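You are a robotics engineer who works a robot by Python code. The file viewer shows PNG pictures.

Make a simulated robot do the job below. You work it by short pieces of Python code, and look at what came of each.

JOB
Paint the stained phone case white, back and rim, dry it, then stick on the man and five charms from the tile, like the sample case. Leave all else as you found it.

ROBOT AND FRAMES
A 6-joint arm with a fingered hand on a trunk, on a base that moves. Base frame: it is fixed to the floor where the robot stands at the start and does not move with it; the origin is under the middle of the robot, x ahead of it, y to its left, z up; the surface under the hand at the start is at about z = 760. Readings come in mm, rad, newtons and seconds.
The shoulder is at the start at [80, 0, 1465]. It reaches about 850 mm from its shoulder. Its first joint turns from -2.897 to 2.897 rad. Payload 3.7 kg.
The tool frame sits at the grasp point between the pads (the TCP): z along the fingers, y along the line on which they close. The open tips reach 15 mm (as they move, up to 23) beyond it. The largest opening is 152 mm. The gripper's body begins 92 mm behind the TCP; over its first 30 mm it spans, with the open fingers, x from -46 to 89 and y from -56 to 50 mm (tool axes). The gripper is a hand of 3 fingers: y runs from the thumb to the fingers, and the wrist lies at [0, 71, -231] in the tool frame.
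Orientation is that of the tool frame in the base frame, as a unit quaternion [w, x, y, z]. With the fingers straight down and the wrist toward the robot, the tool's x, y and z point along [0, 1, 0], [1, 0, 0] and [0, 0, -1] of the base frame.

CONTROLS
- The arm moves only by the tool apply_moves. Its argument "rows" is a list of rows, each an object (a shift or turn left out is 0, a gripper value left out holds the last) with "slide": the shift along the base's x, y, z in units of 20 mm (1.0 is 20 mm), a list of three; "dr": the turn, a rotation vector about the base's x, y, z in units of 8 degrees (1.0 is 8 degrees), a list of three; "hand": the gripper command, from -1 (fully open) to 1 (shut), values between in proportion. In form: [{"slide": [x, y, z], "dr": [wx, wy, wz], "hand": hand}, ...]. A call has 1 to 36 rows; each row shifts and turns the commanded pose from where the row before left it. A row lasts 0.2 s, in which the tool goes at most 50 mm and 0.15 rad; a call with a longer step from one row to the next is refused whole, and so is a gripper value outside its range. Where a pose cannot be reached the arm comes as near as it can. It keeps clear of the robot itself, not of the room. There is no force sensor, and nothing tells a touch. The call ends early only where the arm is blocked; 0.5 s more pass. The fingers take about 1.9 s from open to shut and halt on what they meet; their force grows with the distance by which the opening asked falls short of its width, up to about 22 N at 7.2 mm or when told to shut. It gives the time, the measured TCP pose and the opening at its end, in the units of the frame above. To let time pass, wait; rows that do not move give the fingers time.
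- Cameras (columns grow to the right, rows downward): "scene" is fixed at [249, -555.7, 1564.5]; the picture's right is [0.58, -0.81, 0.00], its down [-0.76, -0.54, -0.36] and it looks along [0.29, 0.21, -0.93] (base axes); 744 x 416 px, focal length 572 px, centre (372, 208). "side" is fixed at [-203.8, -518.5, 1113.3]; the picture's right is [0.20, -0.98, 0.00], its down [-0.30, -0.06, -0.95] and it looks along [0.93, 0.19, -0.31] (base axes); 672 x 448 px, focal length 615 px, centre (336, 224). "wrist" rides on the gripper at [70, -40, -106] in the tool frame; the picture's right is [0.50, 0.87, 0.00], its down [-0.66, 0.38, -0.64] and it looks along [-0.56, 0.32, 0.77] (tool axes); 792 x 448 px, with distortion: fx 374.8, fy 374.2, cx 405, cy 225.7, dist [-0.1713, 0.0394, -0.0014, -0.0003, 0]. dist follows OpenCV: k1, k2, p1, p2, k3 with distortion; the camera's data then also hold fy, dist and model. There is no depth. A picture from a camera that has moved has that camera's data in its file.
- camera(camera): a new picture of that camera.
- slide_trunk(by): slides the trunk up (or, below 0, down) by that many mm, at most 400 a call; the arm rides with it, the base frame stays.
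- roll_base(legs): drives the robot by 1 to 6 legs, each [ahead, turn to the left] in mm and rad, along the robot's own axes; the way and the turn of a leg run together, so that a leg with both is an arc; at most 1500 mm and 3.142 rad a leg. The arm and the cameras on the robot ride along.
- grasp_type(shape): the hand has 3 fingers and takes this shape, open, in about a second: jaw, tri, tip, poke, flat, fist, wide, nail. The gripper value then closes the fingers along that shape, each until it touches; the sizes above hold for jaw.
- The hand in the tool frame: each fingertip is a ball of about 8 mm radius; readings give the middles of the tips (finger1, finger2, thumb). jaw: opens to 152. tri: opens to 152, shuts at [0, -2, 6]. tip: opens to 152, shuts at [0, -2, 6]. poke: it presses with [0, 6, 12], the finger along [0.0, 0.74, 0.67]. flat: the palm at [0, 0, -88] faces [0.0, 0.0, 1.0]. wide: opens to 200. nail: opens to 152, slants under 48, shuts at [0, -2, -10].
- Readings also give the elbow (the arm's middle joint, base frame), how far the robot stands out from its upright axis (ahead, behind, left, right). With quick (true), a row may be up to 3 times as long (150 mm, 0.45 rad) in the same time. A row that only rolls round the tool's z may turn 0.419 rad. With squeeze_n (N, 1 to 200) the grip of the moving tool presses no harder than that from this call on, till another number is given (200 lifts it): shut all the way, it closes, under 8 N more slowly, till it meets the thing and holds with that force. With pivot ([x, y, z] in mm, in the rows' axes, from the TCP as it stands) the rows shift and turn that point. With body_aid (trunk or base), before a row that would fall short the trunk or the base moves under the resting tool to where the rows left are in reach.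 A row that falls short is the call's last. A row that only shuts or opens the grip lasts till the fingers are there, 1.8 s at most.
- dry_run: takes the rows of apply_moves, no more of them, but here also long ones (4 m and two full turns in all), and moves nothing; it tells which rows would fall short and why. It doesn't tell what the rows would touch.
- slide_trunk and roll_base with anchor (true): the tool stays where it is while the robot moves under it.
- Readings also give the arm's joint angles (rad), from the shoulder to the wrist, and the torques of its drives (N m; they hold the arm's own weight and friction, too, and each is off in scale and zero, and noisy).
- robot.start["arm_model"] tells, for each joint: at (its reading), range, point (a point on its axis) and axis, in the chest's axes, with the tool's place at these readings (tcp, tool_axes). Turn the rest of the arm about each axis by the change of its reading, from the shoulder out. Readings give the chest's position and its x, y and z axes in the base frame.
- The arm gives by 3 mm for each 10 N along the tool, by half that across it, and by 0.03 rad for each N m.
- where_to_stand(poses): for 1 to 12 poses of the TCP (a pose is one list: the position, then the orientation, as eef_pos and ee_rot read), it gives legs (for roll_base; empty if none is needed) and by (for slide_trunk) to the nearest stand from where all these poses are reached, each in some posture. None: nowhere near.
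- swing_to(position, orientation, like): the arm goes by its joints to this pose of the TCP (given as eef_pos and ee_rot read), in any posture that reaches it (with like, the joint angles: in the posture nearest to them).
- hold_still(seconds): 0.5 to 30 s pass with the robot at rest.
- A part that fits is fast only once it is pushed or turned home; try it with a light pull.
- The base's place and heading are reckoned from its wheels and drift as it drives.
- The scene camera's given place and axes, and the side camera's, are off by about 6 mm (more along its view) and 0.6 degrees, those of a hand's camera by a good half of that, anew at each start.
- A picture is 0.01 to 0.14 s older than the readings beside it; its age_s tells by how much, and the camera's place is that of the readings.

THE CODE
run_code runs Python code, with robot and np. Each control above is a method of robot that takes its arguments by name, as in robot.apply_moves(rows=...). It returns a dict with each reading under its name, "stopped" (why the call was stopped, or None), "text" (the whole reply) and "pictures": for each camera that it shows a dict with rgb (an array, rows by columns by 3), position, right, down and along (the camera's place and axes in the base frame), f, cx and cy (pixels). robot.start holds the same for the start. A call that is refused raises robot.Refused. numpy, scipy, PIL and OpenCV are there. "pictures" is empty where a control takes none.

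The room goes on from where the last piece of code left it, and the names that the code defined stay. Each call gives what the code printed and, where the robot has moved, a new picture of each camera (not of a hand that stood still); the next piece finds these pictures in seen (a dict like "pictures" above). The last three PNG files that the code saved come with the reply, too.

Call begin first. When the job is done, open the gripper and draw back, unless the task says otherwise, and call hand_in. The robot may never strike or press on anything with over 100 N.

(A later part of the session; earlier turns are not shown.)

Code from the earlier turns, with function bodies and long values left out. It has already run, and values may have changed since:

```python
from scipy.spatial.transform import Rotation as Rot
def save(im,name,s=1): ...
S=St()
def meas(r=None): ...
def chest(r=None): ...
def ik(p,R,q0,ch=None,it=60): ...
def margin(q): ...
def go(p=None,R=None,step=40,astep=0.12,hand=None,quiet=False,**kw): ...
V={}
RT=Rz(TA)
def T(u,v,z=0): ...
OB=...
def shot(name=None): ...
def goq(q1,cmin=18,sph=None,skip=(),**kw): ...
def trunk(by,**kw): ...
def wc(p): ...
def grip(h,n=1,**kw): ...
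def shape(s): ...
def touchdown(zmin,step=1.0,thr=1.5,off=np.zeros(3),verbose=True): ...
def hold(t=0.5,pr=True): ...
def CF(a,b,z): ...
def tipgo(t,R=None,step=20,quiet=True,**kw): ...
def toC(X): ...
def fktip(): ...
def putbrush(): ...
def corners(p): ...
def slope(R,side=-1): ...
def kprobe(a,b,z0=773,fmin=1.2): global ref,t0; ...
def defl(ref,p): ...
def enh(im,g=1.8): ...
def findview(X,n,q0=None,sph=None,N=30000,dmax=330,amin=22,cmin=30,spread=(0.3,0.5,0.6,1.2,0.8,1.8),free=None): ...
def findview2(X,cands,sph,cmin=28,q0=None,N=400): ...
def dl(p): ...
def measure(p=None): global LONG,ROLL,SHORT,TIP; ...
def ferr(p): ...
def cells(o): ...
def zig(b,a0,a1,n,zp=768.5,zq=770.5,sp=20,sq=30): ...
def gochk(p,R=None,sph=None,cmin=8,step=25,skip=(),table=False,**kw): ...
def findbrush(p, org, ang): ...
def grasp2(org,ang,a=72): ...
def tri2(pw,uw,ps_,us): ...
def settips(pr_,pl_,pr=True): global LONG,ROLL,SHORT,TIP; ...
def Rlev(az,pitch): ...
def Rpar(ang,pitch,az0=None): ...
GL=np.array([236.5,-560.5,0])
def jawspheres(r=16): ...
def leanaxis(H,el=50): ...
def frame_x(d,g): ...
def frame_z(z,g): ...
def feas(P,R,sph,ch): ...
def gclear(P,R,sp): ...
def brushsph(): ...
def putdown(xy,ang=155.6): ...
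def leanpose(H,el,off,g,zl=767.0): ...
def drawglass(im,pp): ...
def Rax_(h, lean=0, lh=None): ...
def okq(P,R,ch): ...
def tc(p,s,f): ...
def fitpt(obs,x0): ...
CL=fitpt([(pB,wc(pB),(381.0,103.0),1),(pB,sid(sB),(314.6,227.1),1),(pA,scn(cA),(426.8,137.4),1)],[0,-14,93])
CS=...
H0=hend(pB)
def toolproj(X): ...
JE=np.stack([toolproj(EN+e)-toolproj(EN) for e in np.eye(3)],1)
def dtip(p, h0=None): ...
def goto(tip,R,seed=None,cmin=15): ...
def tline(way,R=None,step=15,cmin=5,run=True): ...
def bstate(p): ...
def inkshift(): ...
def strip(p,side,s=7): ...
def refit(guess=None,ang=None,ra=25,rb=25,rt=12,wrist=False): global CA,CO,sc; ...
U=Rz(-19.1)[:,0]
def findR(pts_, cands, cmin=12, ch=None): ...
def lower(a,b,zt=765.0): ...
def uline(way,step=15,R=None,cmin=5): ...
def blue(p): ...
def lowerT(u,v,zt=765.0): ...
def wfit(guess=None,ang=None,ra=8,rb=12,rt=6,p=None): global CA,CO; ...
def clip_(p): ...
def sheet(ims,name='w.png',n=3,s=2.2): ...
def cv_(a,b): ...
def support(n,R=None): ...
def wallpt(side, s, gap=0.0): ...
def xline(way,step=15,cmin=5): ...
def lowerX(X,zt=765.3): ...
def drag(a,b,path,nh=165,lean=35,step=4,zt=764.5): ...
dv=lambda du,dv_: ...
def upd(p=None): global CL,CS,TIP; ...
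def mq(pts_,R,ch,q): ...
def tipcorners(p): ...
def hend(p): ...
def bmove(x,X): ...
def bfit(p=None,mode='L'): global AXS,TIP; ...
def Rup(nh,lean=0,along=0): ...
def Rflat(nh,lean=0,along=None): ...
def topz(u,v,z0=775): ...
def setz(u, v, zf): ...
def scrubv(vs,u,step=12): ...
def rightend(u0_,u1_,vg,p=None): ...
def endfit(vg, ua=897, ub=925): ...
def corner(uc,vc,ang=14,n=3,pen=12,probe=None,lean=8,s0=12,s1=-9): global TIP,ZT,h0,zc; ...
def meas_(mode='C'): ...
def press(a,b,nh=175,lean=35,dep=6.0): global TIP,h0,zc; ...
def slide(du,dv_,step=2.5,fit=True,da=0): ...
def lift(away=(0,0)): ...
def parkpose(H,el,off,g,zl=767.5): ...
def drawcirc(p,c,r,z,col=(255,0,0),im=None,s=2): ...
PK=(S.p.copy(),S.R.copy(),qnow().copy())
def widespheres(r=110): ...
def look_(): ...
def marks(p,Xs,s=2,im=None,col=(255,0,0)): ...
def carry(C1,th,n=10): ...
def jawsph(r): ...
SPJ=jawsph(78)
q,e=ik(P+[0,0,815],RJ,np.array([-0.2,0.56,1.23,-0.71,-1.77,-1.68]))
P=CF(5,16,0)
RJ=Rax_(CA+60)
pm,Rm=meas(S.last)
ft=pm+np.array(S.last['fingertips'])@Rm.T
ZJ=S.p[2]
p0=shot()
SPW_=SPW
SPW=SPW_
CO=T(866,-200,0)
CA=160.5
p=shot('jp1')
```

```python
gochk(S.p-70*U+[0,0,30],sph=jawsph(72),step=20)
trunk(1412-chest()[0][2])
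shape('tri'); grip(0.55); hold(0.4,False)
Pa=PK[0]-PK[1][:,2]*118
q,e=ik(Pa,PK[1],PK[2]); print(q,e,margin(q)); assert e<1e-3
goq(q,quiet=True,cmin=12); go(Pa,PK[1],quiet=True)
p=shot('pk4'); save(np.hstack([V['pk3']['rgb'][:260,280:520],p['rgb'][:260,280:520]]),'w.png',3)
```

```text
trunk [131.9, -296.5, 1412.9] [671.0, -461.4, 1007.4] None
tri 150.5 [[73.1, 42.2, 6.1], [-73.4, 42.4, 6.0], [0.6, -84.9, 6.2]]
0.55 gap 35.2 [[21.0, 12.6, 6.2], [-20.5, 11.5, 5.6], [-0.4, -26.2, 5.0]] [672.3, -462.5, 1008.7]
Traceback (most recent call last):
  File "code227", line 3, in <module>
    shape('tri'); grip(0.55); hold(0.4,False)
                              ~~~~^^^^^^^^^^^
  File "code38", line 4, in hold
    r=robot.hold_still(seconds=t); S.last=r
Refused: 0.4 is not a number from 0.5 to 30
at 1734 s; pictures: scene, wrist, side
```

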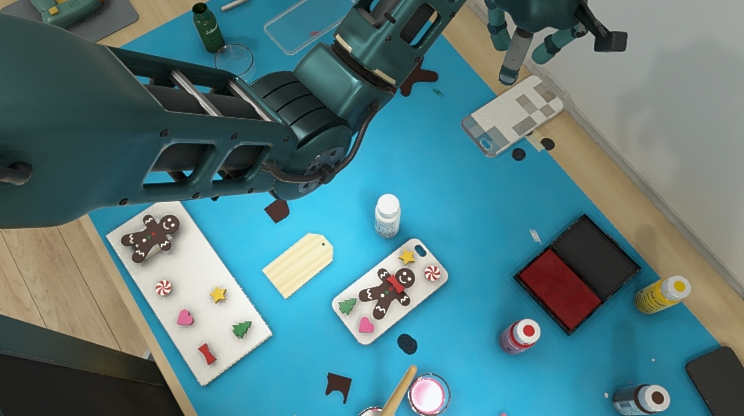

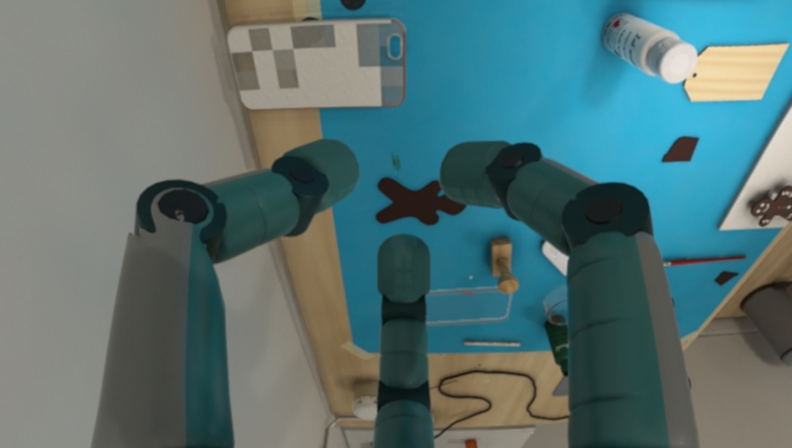

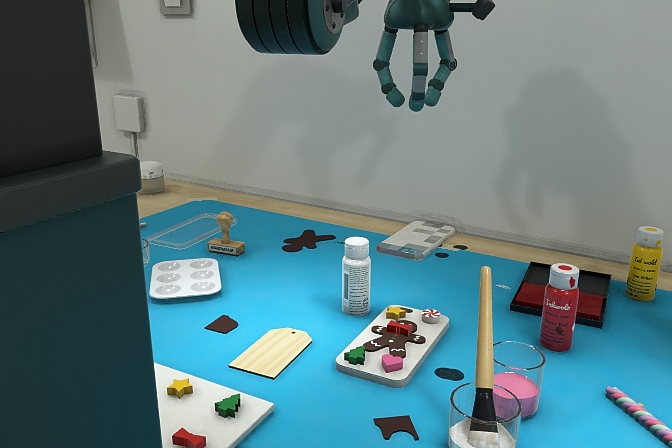

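```python
Pa=PK[0]-PK[1][:,2]*118
q,e=ik(Pa,PK[1],PK[2]); print(q,e,margin(q)); assert e<1e-3
goq(q,quiet=True,cmin=12); go(Pa,PK[1],quiet=True)
p=shot('pk4'); save(np.hstack([V['pk3']['rgb'][:260,280:520],p['rgb'][:260,280:520]]),'w.png',3)
```

```text
[ 0.19  0.08  1.79 -1.07 -1.88 -2.43] 1.65174038546679e-05 0.12378776961501803
at 1737 s; pictures: scene, wrist, side, w.png
```

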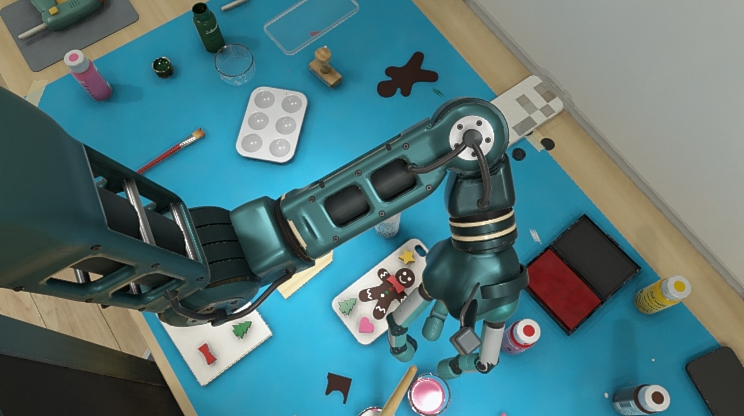

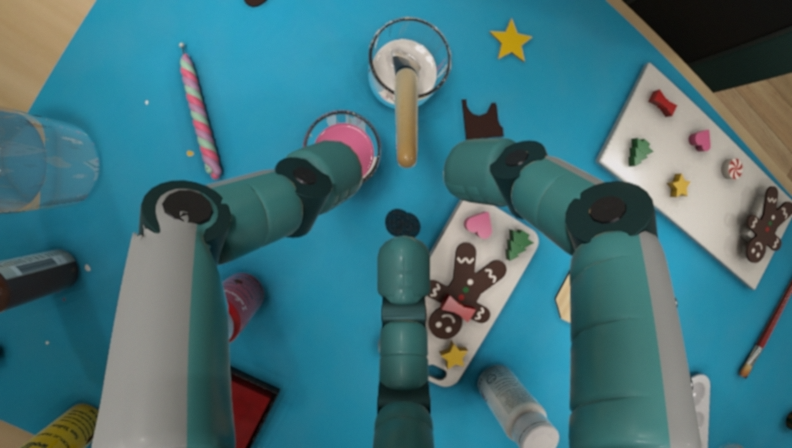

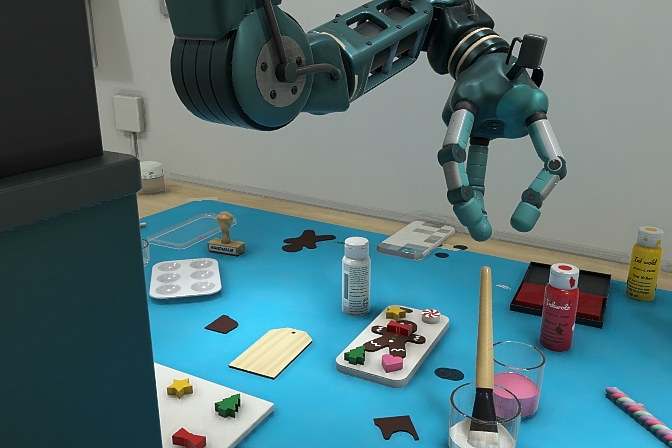

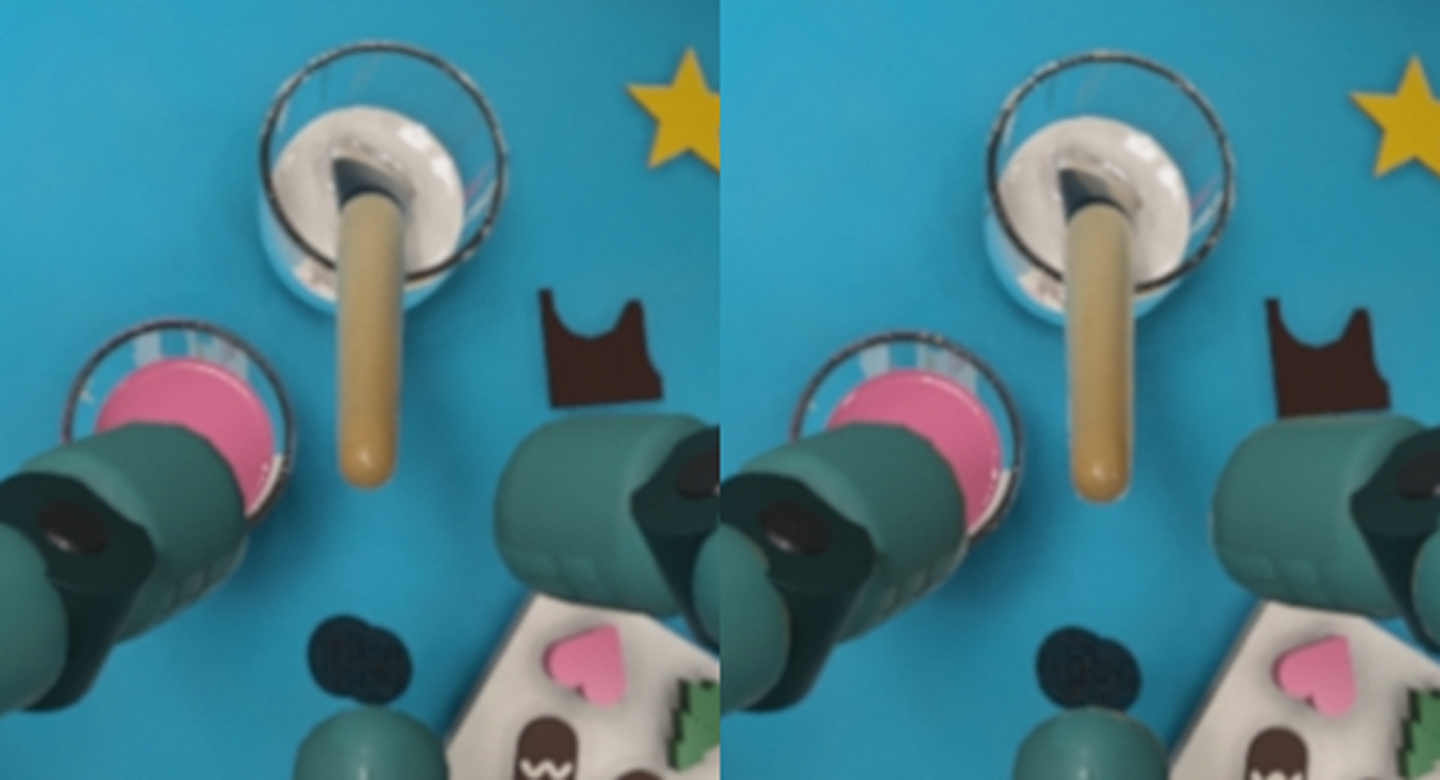

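```python
go(PK[0]-PK[1][:,2]*20,PK[1],step=14,quiet=True); go(PK[0]+PK[1][:,2]*1.5,PK[1],step=7,quiet=True)
p=shot('pk5'); print(hend(p),hend(V['pk2']),hend(V['pk1']),H0,JE)
save(np.hstack([V['pk1']['rgb'][40:,300:510],V['pk2']['rgb'][40:,300:510],p['rgb'][40:,300:510]]),'w.png',2.2)
```

```text
[405.05 447.75] [397.97 429.5 ] [404.23 435.25] [406.32 438.5 ] [[ 2.39  4.31  0.09]
 [-1.45  0.84 -4.79]]
at 1740 s; pictures: scene, wrist, side, w.png
```

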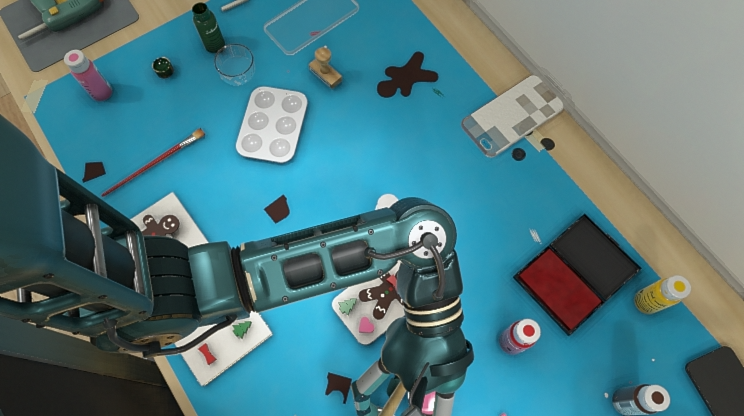

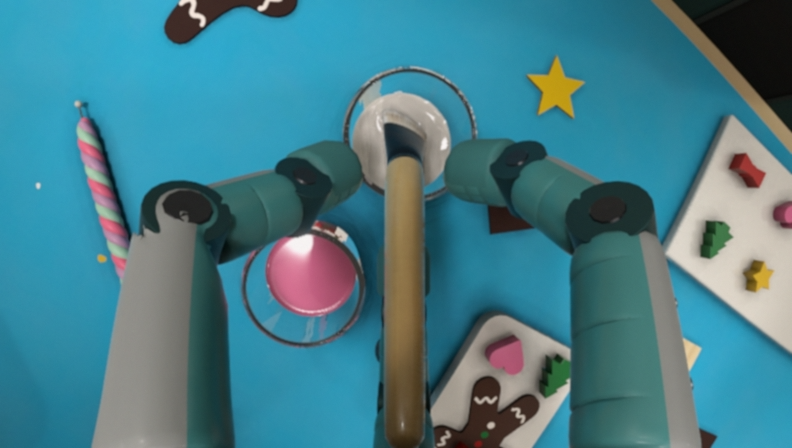

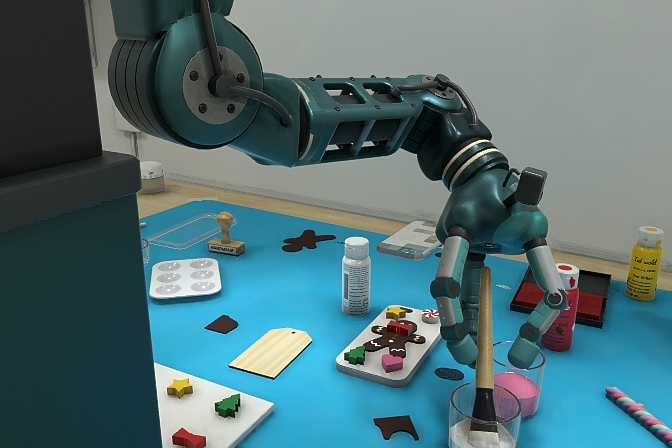

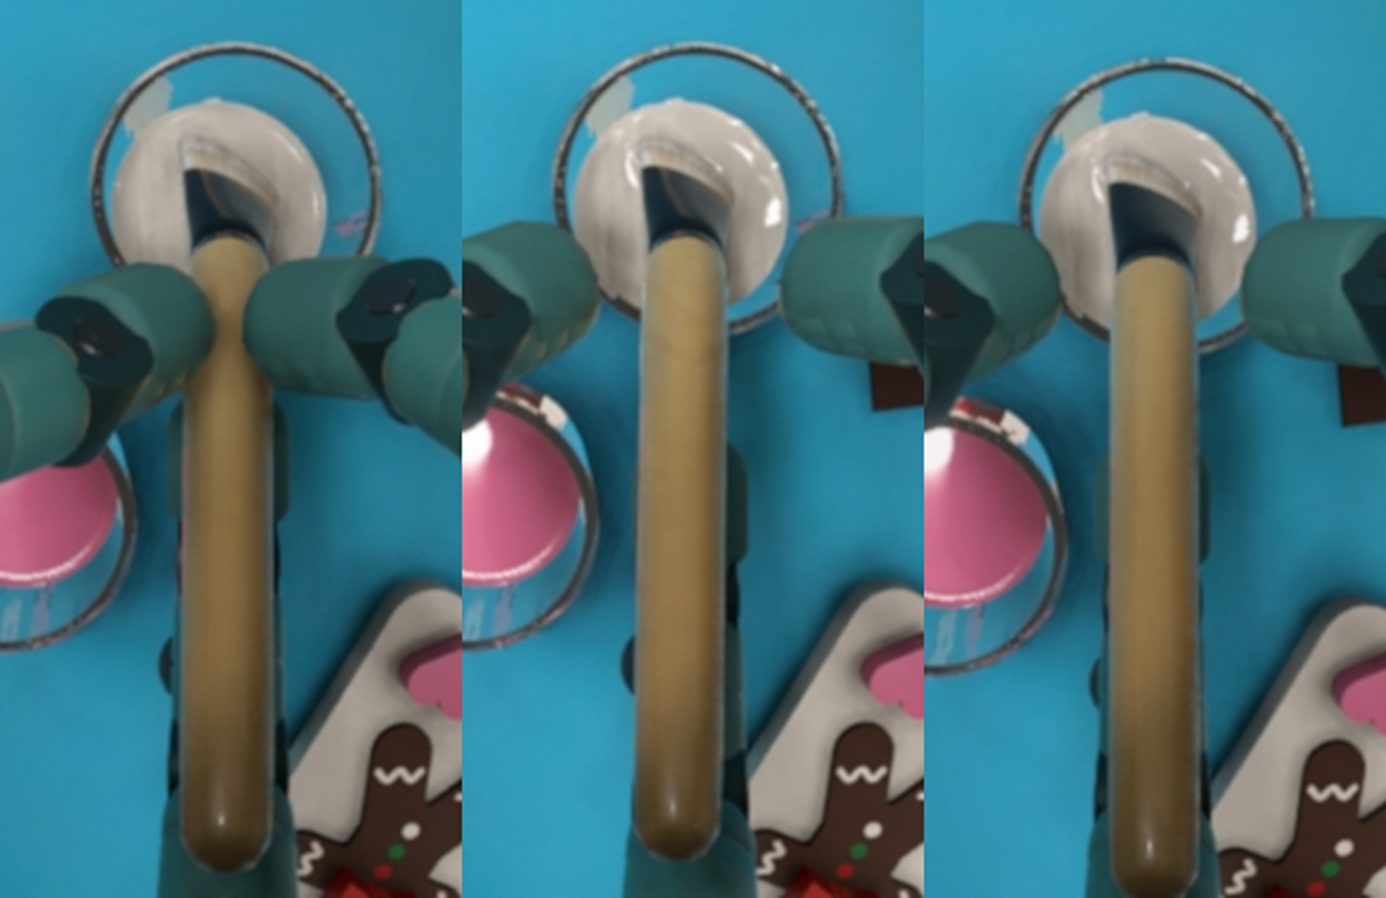

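```python
a,b=V['pk2'],V['pk5']
d=a['TR'].T@(b['Tp']-a['Tp']); dr=Rot.from_matrix(a['TR'].T@b['TR']).as_rotvec(); print(d,dr)
tipa=a['Tp']+a['TR']@[0,0,20]; tipb=b['Tp']+b['TR']@[0,0,20]
corr=(tipa-tipb)+S.R[:,2]*1.5; print(S.R.T@corr)
go(S.p+corr,quiet=True); p=shot('pk6'); print(hend(p))
grip(0.72,squeeze_n=5); grip(1.0,squeeze_n=5); hold(1.0); grip(1.0,squeeze_n=15); hold(0.6)
p2=shot('pk7'); print(hend(p2),H0)
save(np.hstack([V['pk1']['rgb'][40:,300:510],p['rgb'][40:,300:510],p2['rgb'][40:,300:510]]),'w.png',2.2)
```

```text
[ 1.58 -2.19  3.89] [0.   0.01 0.01]
[-1.69  2.24 -2.39]
[399.3  435.75]
0.72 gap 21.3 [[13.9, 7.9, 4.8], [-14.7, 8.0, 4.6], [-0.1, -17.4, 5.1]] [273.6, -560.7, 841.8]
1.0 gap 8.7 [[11.3, 5.9, 6.0], [-12.3, 6.1, 6.3], [-0.6, -12.6, 6.0]] [273.6, -560.8, 841.8]
hold 1743.5 8.7 [[11.3, 5.9, 6.0], [-12.3, 6.1, 6.3], [-0.6, -12.6, 6.0]] [273.5, -560.7, 841.8] [0.51, 5.39, -0.03, 4.69, -0.96, -0.09, -0.18]
1.0 gap 9.4 [[10.3, 7.1, 6.5], [-12.3, 6.1, 6.3], [-0.2, -12.4, 5.8]] [273.6, -560.7, 841.8]
hold 1744.6 9.9 [[10.3, 7.1, 6.5], [-10.7, 8.0, 5.0], [-0.2, -12.4, 5.8]] [273.6, -560.7, 841.8] [0.52, 5.31, -0.03, 4.65, -0.96, -0.09, -0.17]
[402.9  439.25] [406.32 438.5 ]
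at 1745 s; pictures: scene, wrist, side, w.png
```

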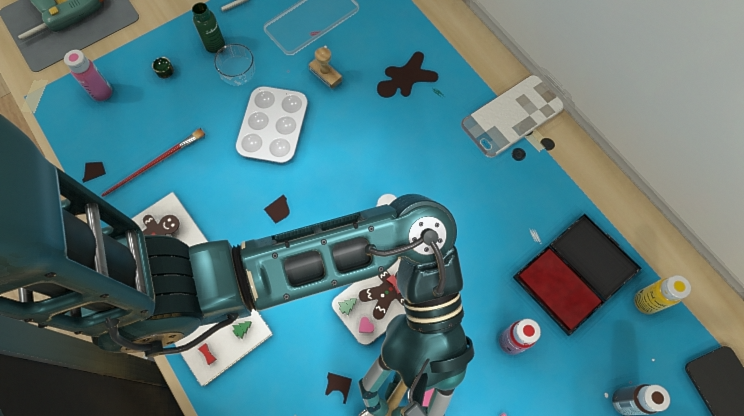

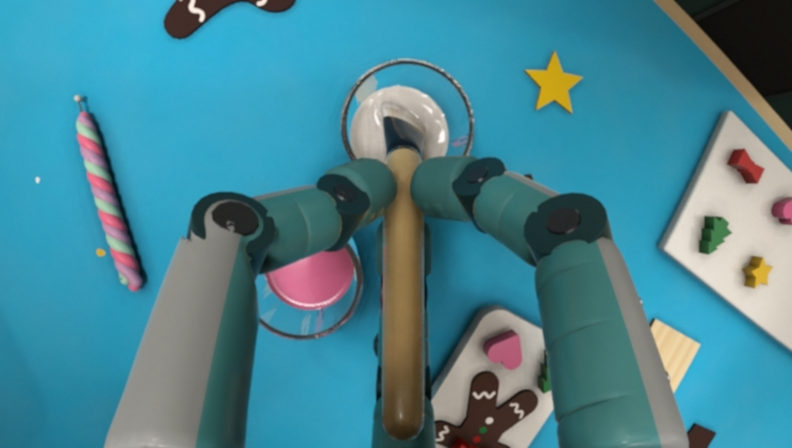

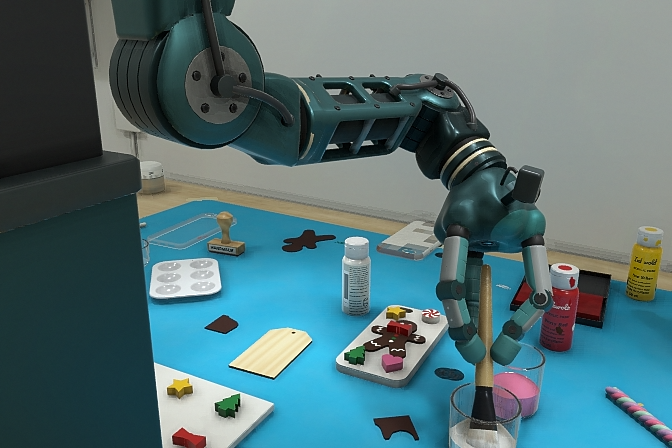

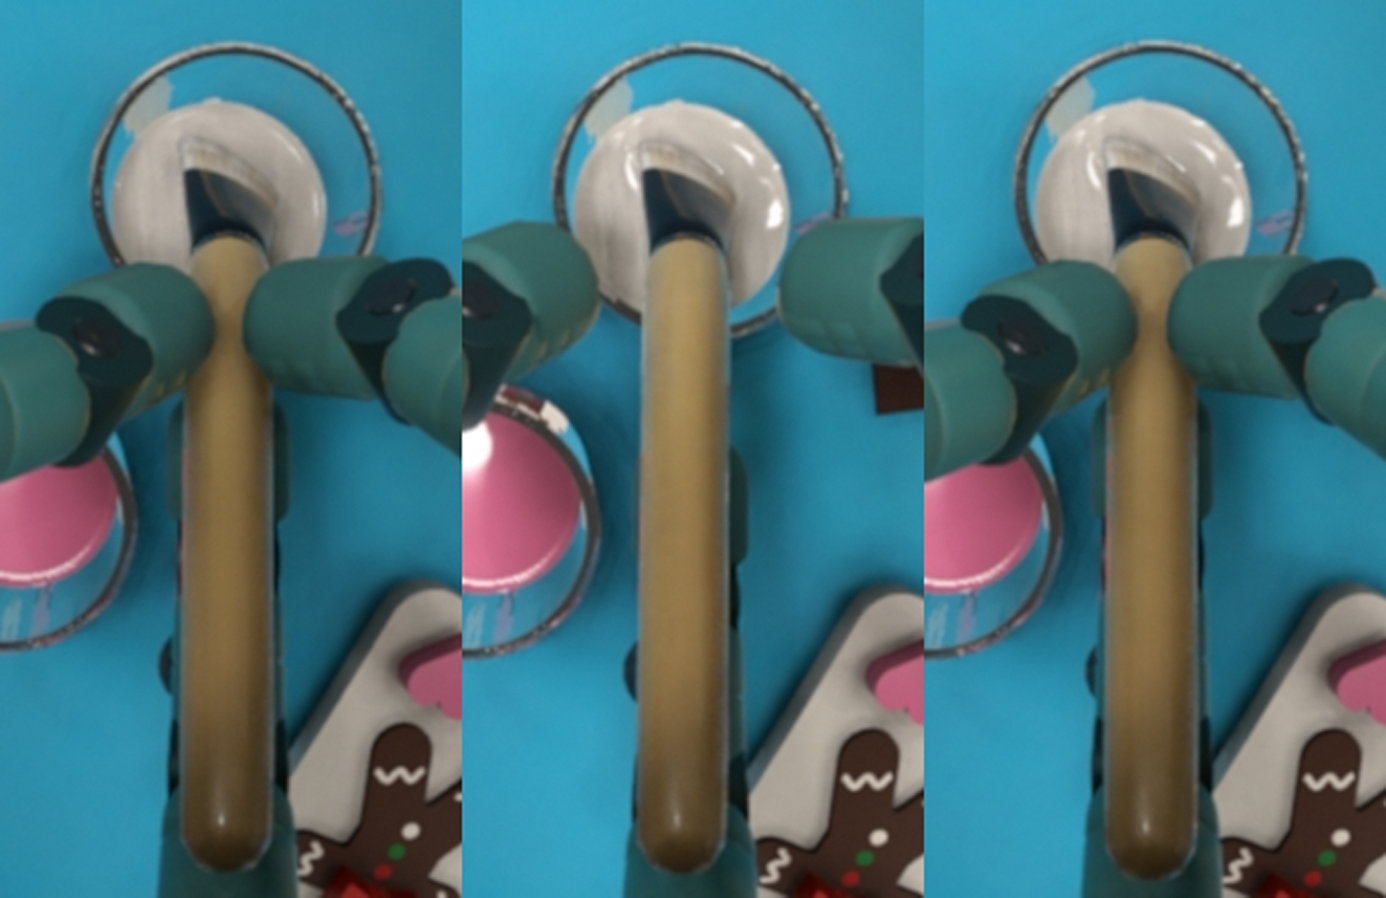

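```python
OB.pop('brush',None); wg=OB.pop('whiteg')
upd(); TIP=(CL+CS)/2
Xn=S.p+S.R@TIP
xline([np.r_[Xn[:2],792],np.r_[GL[:2]+[-2,0],812],np.r_[GL[:2],850]],step=10)
OB['whiteg']=wg
R=Rup(180,10); ch=(chest()[0]-[0,0,100],chest()[1])
rs=findR([T(750,-200,802),T(800,-200,767)],[(0,R)],ch=ch); print(rs[0][1:3])
goto(T(750,-200,902),R,seed=rs[0][2]); trunk(-100); tipgo(T(750,-200,802),R)
p=shot(); print(bfit(p,mode='L')); save(p,'w.png',1.5)
```

```text
(45.2, array([-0.24,  0.37,  1.76, -0.75, -1.91, -1.78]))
trunk [131.5, -296.0, 1315.5] [627.6, -434.4, 889.2] None
brush tilt,roll,slide [ 2.12 -0.89 -2.69 -0.27 -1.27 -3.97] res 11.8 CL [ -5.94 -18.94  91.08] CS [ 0.05  8.76 84.87]
Traceback (most recent call last):
  File "code231", line 9, in <module>
    p=shot(); print(bfit(p,mode='L')); save(p,'w.png',1.5)
                    ~~~~^^^^^^^^^^^^
  File "code193", line 5, in bfit
    x=_bfit(shot() if p is None else p); AXS=(TIP-PIV)/np.linalg.norm(TIP-PIV)
  File "code188", line 27, in bfit
    assert np.abs(r.fun).max()<3; CL,CS=a,b; TIP=(a+b)/2; EDG=(b-a)/np.linalg.norm(b-a); HR=hend(p)
           ^^^^^^^^^^^^^^^^^^^^^
AssertionError
at 1752 s; pictures: scene, wrist, side
```

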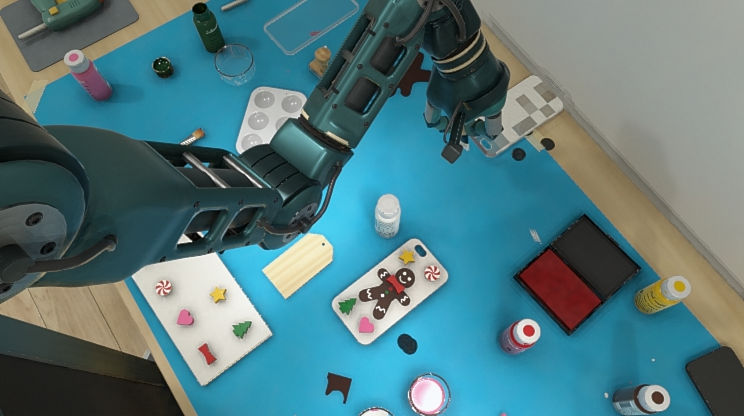

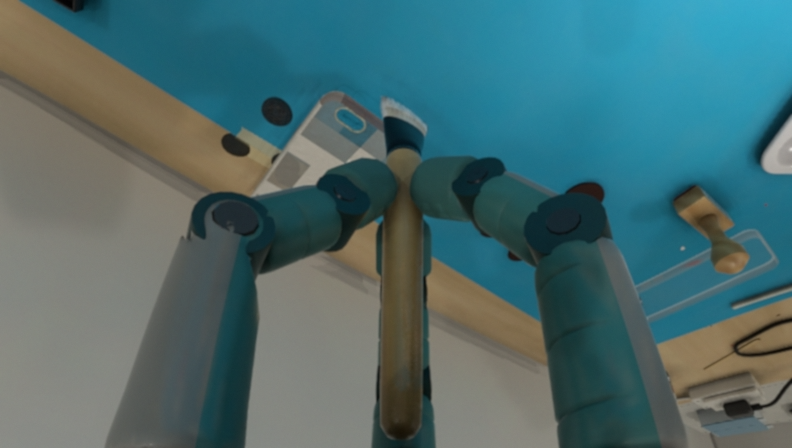

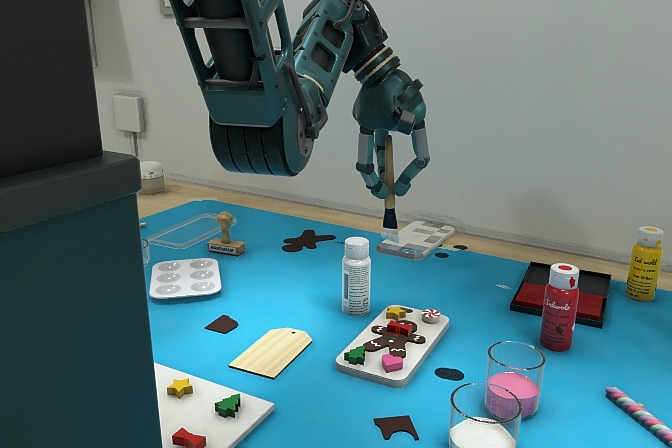

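```python
uline([(752,-165,802)],step=20); p=shot(); bfit(p,mode='L')
R=Rup(180,10); tipgo(T(760,-185,795),R)
wfit(); 
ZT=topz(800,-186)
```

```text
brush tilt,roll,slide [ 0.33  1.32  9.49  0.55 -0.44 -0.82] res 1.2 CL [  0.78 -13.56  92.38] CS [ 0.58 14.56 85.21]
case uv [ 865.89 -198.57] 160.5
top: cmd 769.0 fk 769.4 F 1.89
at 1761 s; pictures: scene, wrist, side
```

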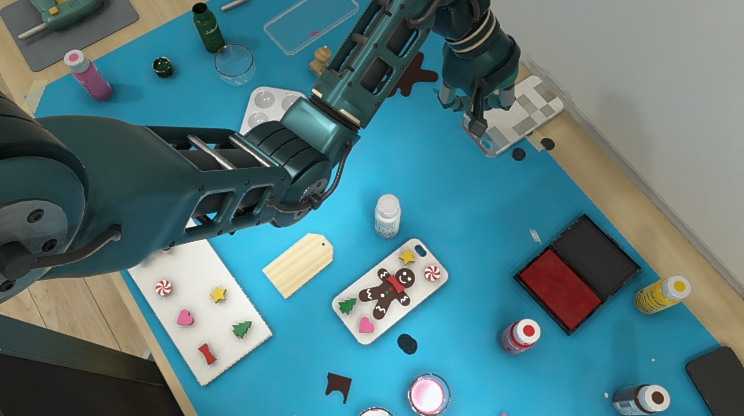

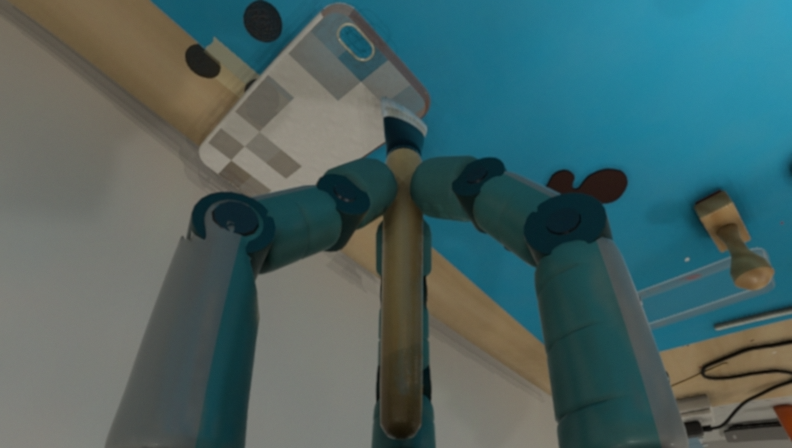

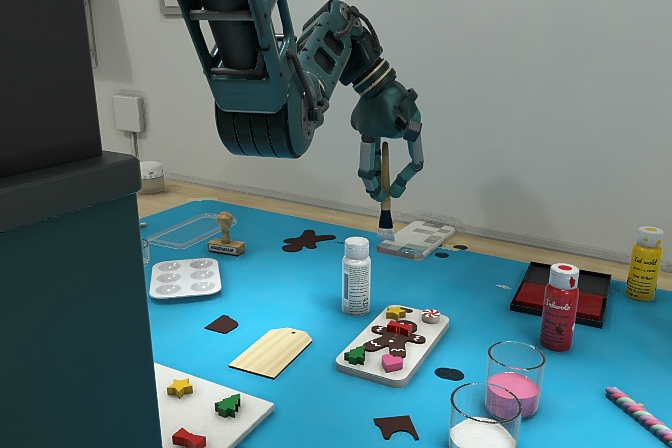

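```python
vc=-198.5
zc=setz(772,vc,ZT-2.6); h0=hend(shot()); ims=[]
for u in (784,790,794,797,800,803,806,809):
    uline([(u,vc,zc)],step=4); p=shot(); d=dtip(p,h0); print(u,d,(fktip()@RT)); ims.append(clip_(p))
    if np.linalg.norm(d)>5.5: break
uP=u; sheet(ims); wfit(CO+12*U,p=p)
```

```text
z cmd 766.2 fk 767.2
784 [-0.13  0.09] [ 784.84 -201.21  765.89]
790 [0.27 0.15] [ 791.05 -200.82  766.22]
794 [0.13 0.22] [ 793.44 -199.9   766.26]
797 [0.28 0.18] [ 798.48 -201.09  766.84]
800 [0.84 0.53] [ 800.03 -200.1   765.43]
803 [2.33 1.27] [ 803.14 -200.97  767.17]
806 [3.56 2.78] [ 804.96 -201.    766.37]
809 [4.69 4.72] [ 808.48 -200.69  766.4 ]
case uv [ 874.85 -197.99] 159.8
at 1769 s; pictures: scene, wrist, side, w.png
```

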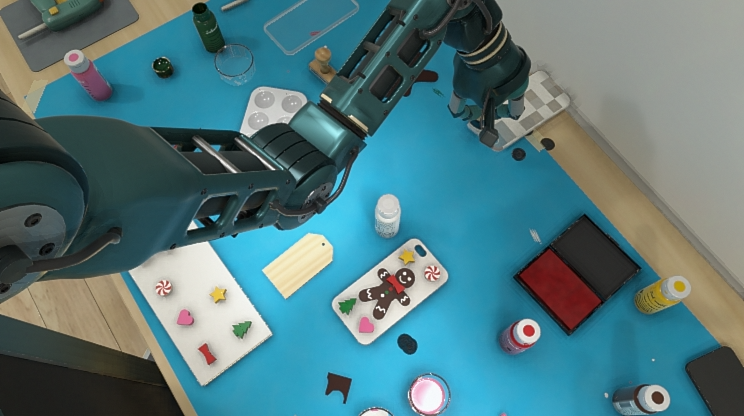

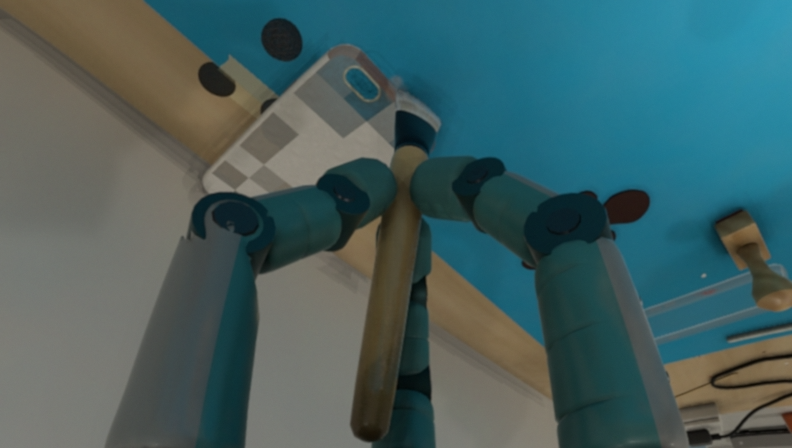

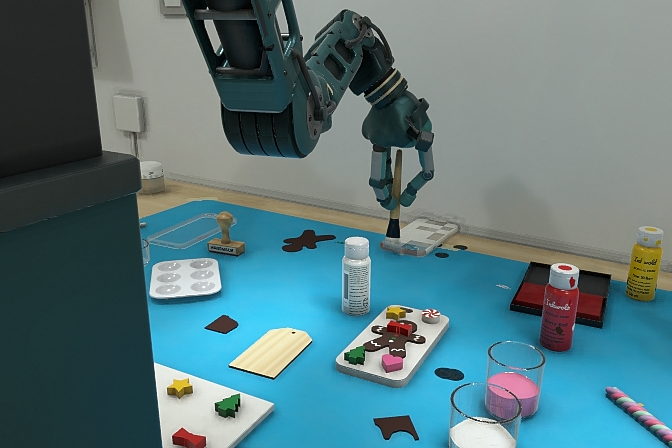

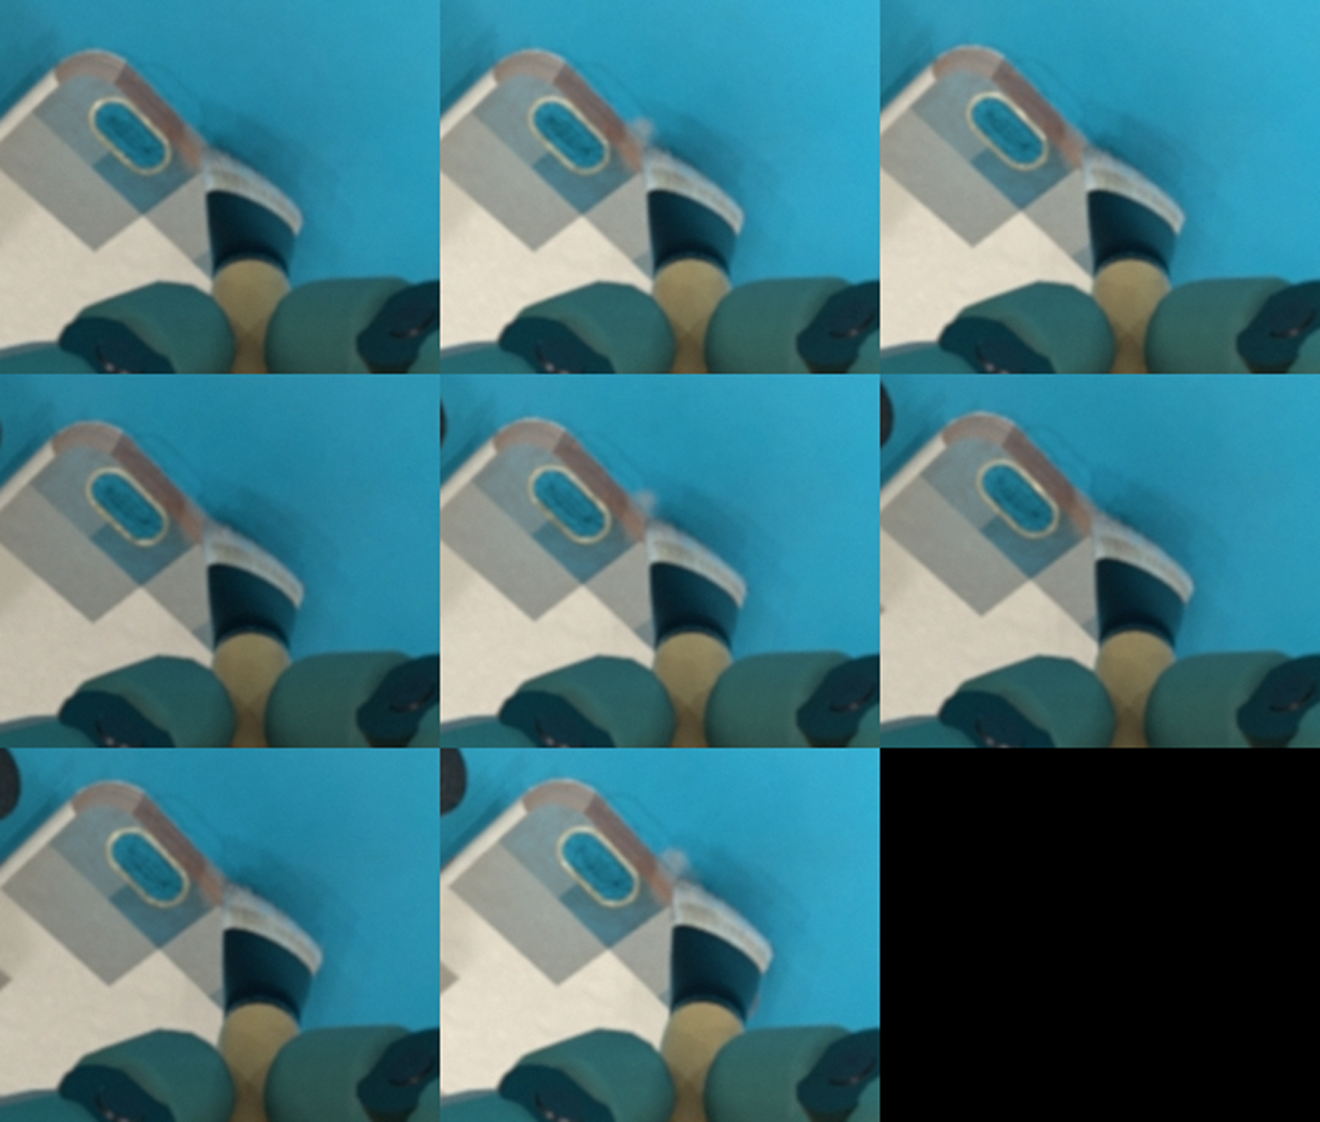

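```python
ims=scrubv([vc+16,vc-18,vc+20,vc-22,vc+22,vc-22],810,step=10)
uline([(810,vc,zc)],step=10); uline([(785,vc,zc)],step=8); uline([(760,vc+20,zc+8)],step=15); p=shot(); ims.append(clip_(p)); sheet(ims); wfit(p=p)
save(enh(strip(wc(p),'F'),1.3),'o.png',2)
```

```text
-182.5 [7.67 2.83] 766.3
-216.5 [6.03 5.8 ] 767.2
-178.5 [5.84 4.26] 766.1
-220.5 [5.62 4.79] 765.5
-176.5 [5.58 4.42] 766.0
-220.5 [5.72 6.5 ] 765.6
case uv [ 878.96 -198.63] 159.8
at 1779 s; pictures: scene, wrist, side, w.png, o.png
```

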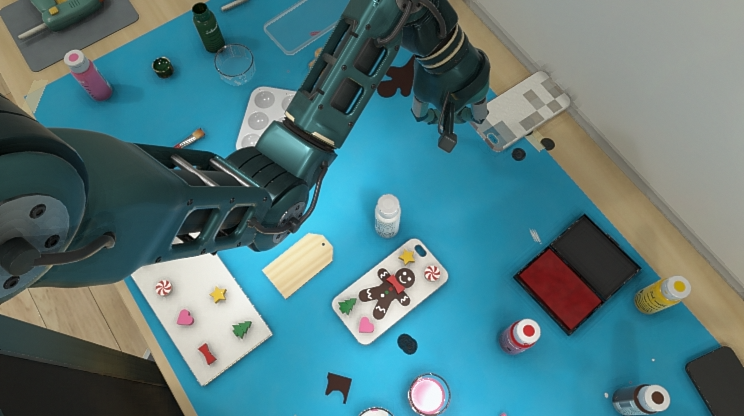

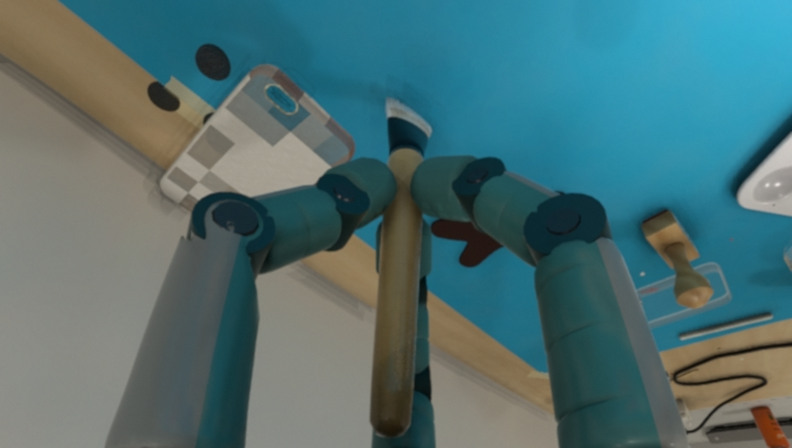

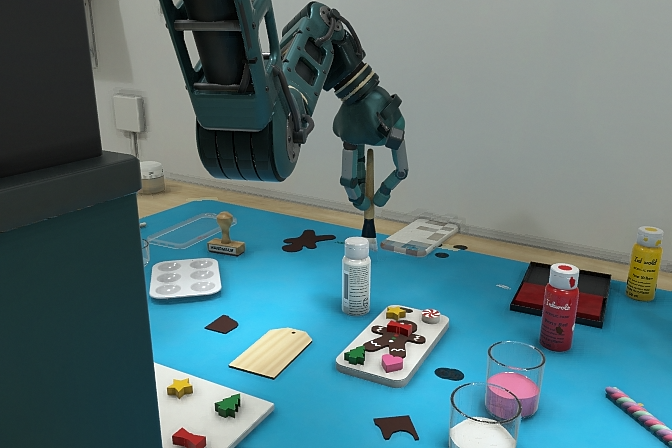

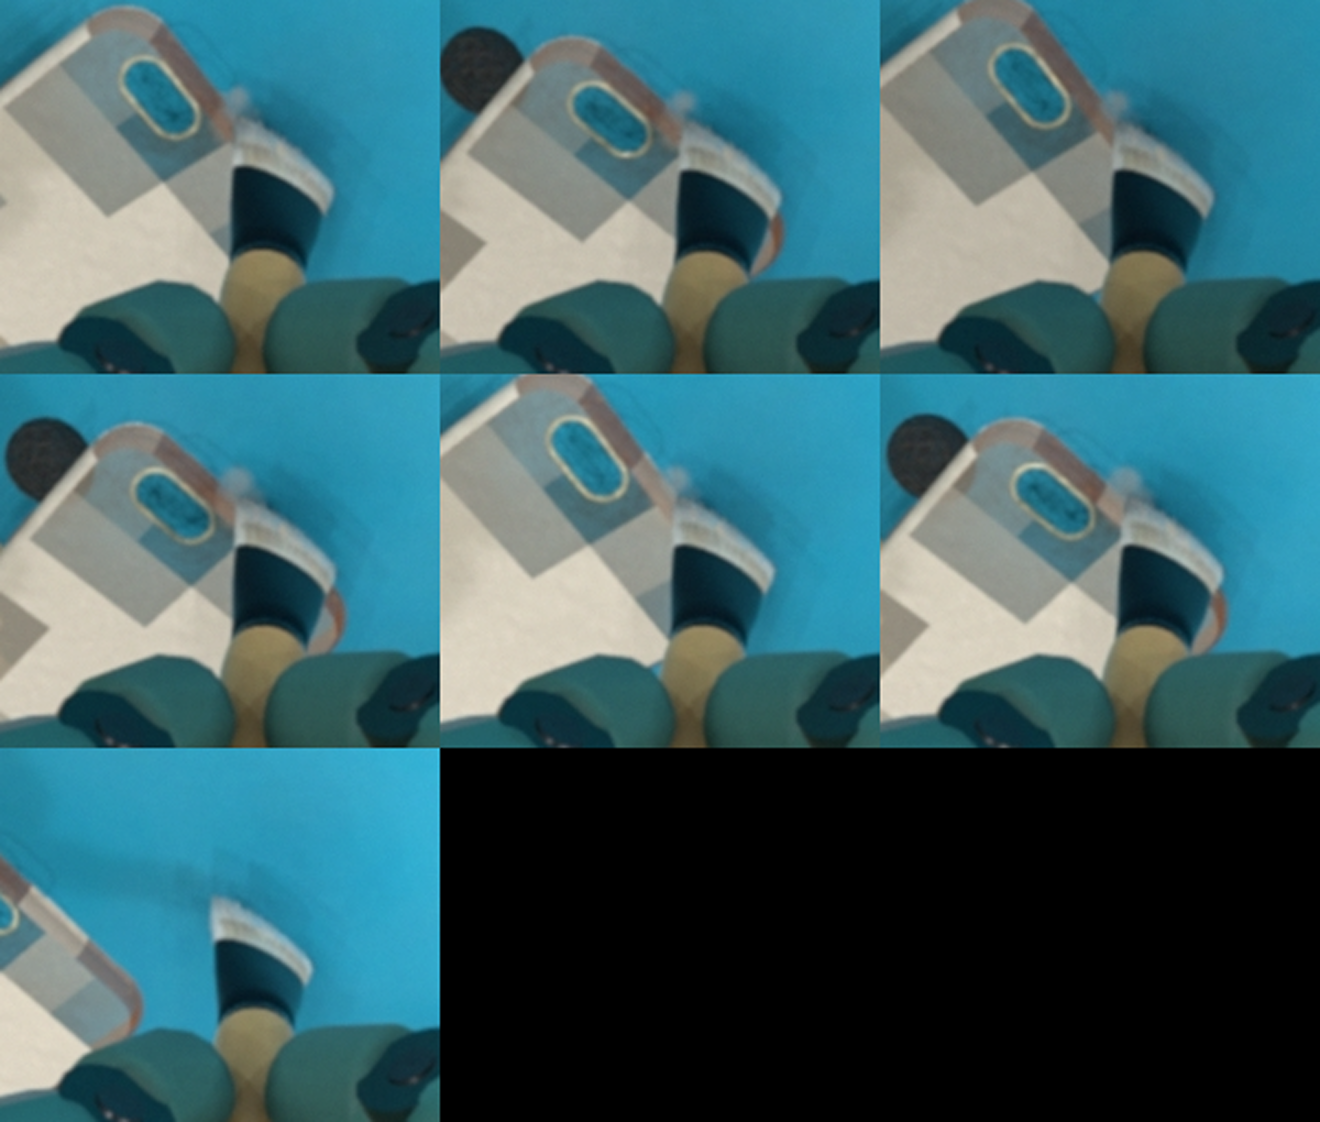

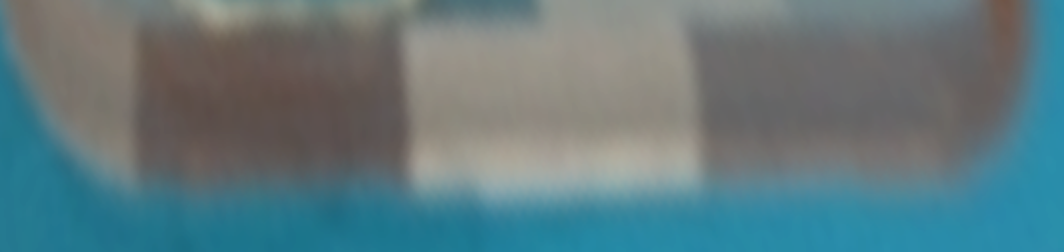

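```python
def cellscrub(vm,u,amps,back=785,ims=None):
    ims=[] if ims is None else ims
    uline([(back,vm,zc)],step=15); uline([(u,vm,zc)],step=7)
    for a in amps:
        uline([(u,vm+a,zc)],step=10); p=shot(); d=dtip(p,h0); print(round(vm+a,1),d,round(fktip()[2],1))
        if not (2<np.linalg.norm(d)<12): print('deflection out of range'); break
    ims.append(clip_(p)); uline([(u,vm,zc)],step=10); ims.append(clip_(shot())); uline([(back,vm,zc)],step=8); ims.append(clip_(shot())); return ims
vc=(CF(79,0,0)@RT)[1]+2.5; print(vc)
ims=cellscrub(vc-20,810,[22,-8,22,-8,22,-8,22,-8])
wfit(); vc=(CF(79,0,0)@RT)[1]+2.5; print(vc)
ims=cellscrub(vc+20,810,[-22,8,-22,8,-22,8,-22,8],ims=ims)
uline([(760,vc+25,zc+8)],step=15); p=shot(); sheet(ims); wfit(p=p)
save(enh(strip(wc(p),'F'),1.3),'o.png',2)
```

```text
-194.68295224226324
-192.7 [5.74 4.69] 767.9
-222.7 [5.95 6.88] 767.5
-192.7 [5.02 4.37] 767.5
-222.7 [5.81 6.34] 766.5
-192.7 [5.55 4.36] 766.7
-222.7 [5.75 7.15] 766.7
-192.7 [5.47 4.84] 768.1
-222.7 [5.83 7.28] 766.7
case uv [ 877.11 -204.71] 163.6
-205.90275338281893
-207.9 [4.47 6.78] 767.1
-177.9 [5.16 5.82] 766.5
-207.9 [4.63 6.44] 766.3
-177.9 [5.24 5.06] 766.9
-207.9 [4.27 5.53] 767.4
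-177.9 [5.26 4.79] 766.1
-207.9 [4.63 6.14] 767.1
-177.9 [5.36 5.56] 766.9
case uv [ 880.44 -197.34] 154.3
at 1809 s; pictures: scene, wrist, side, w.png, o.png
```

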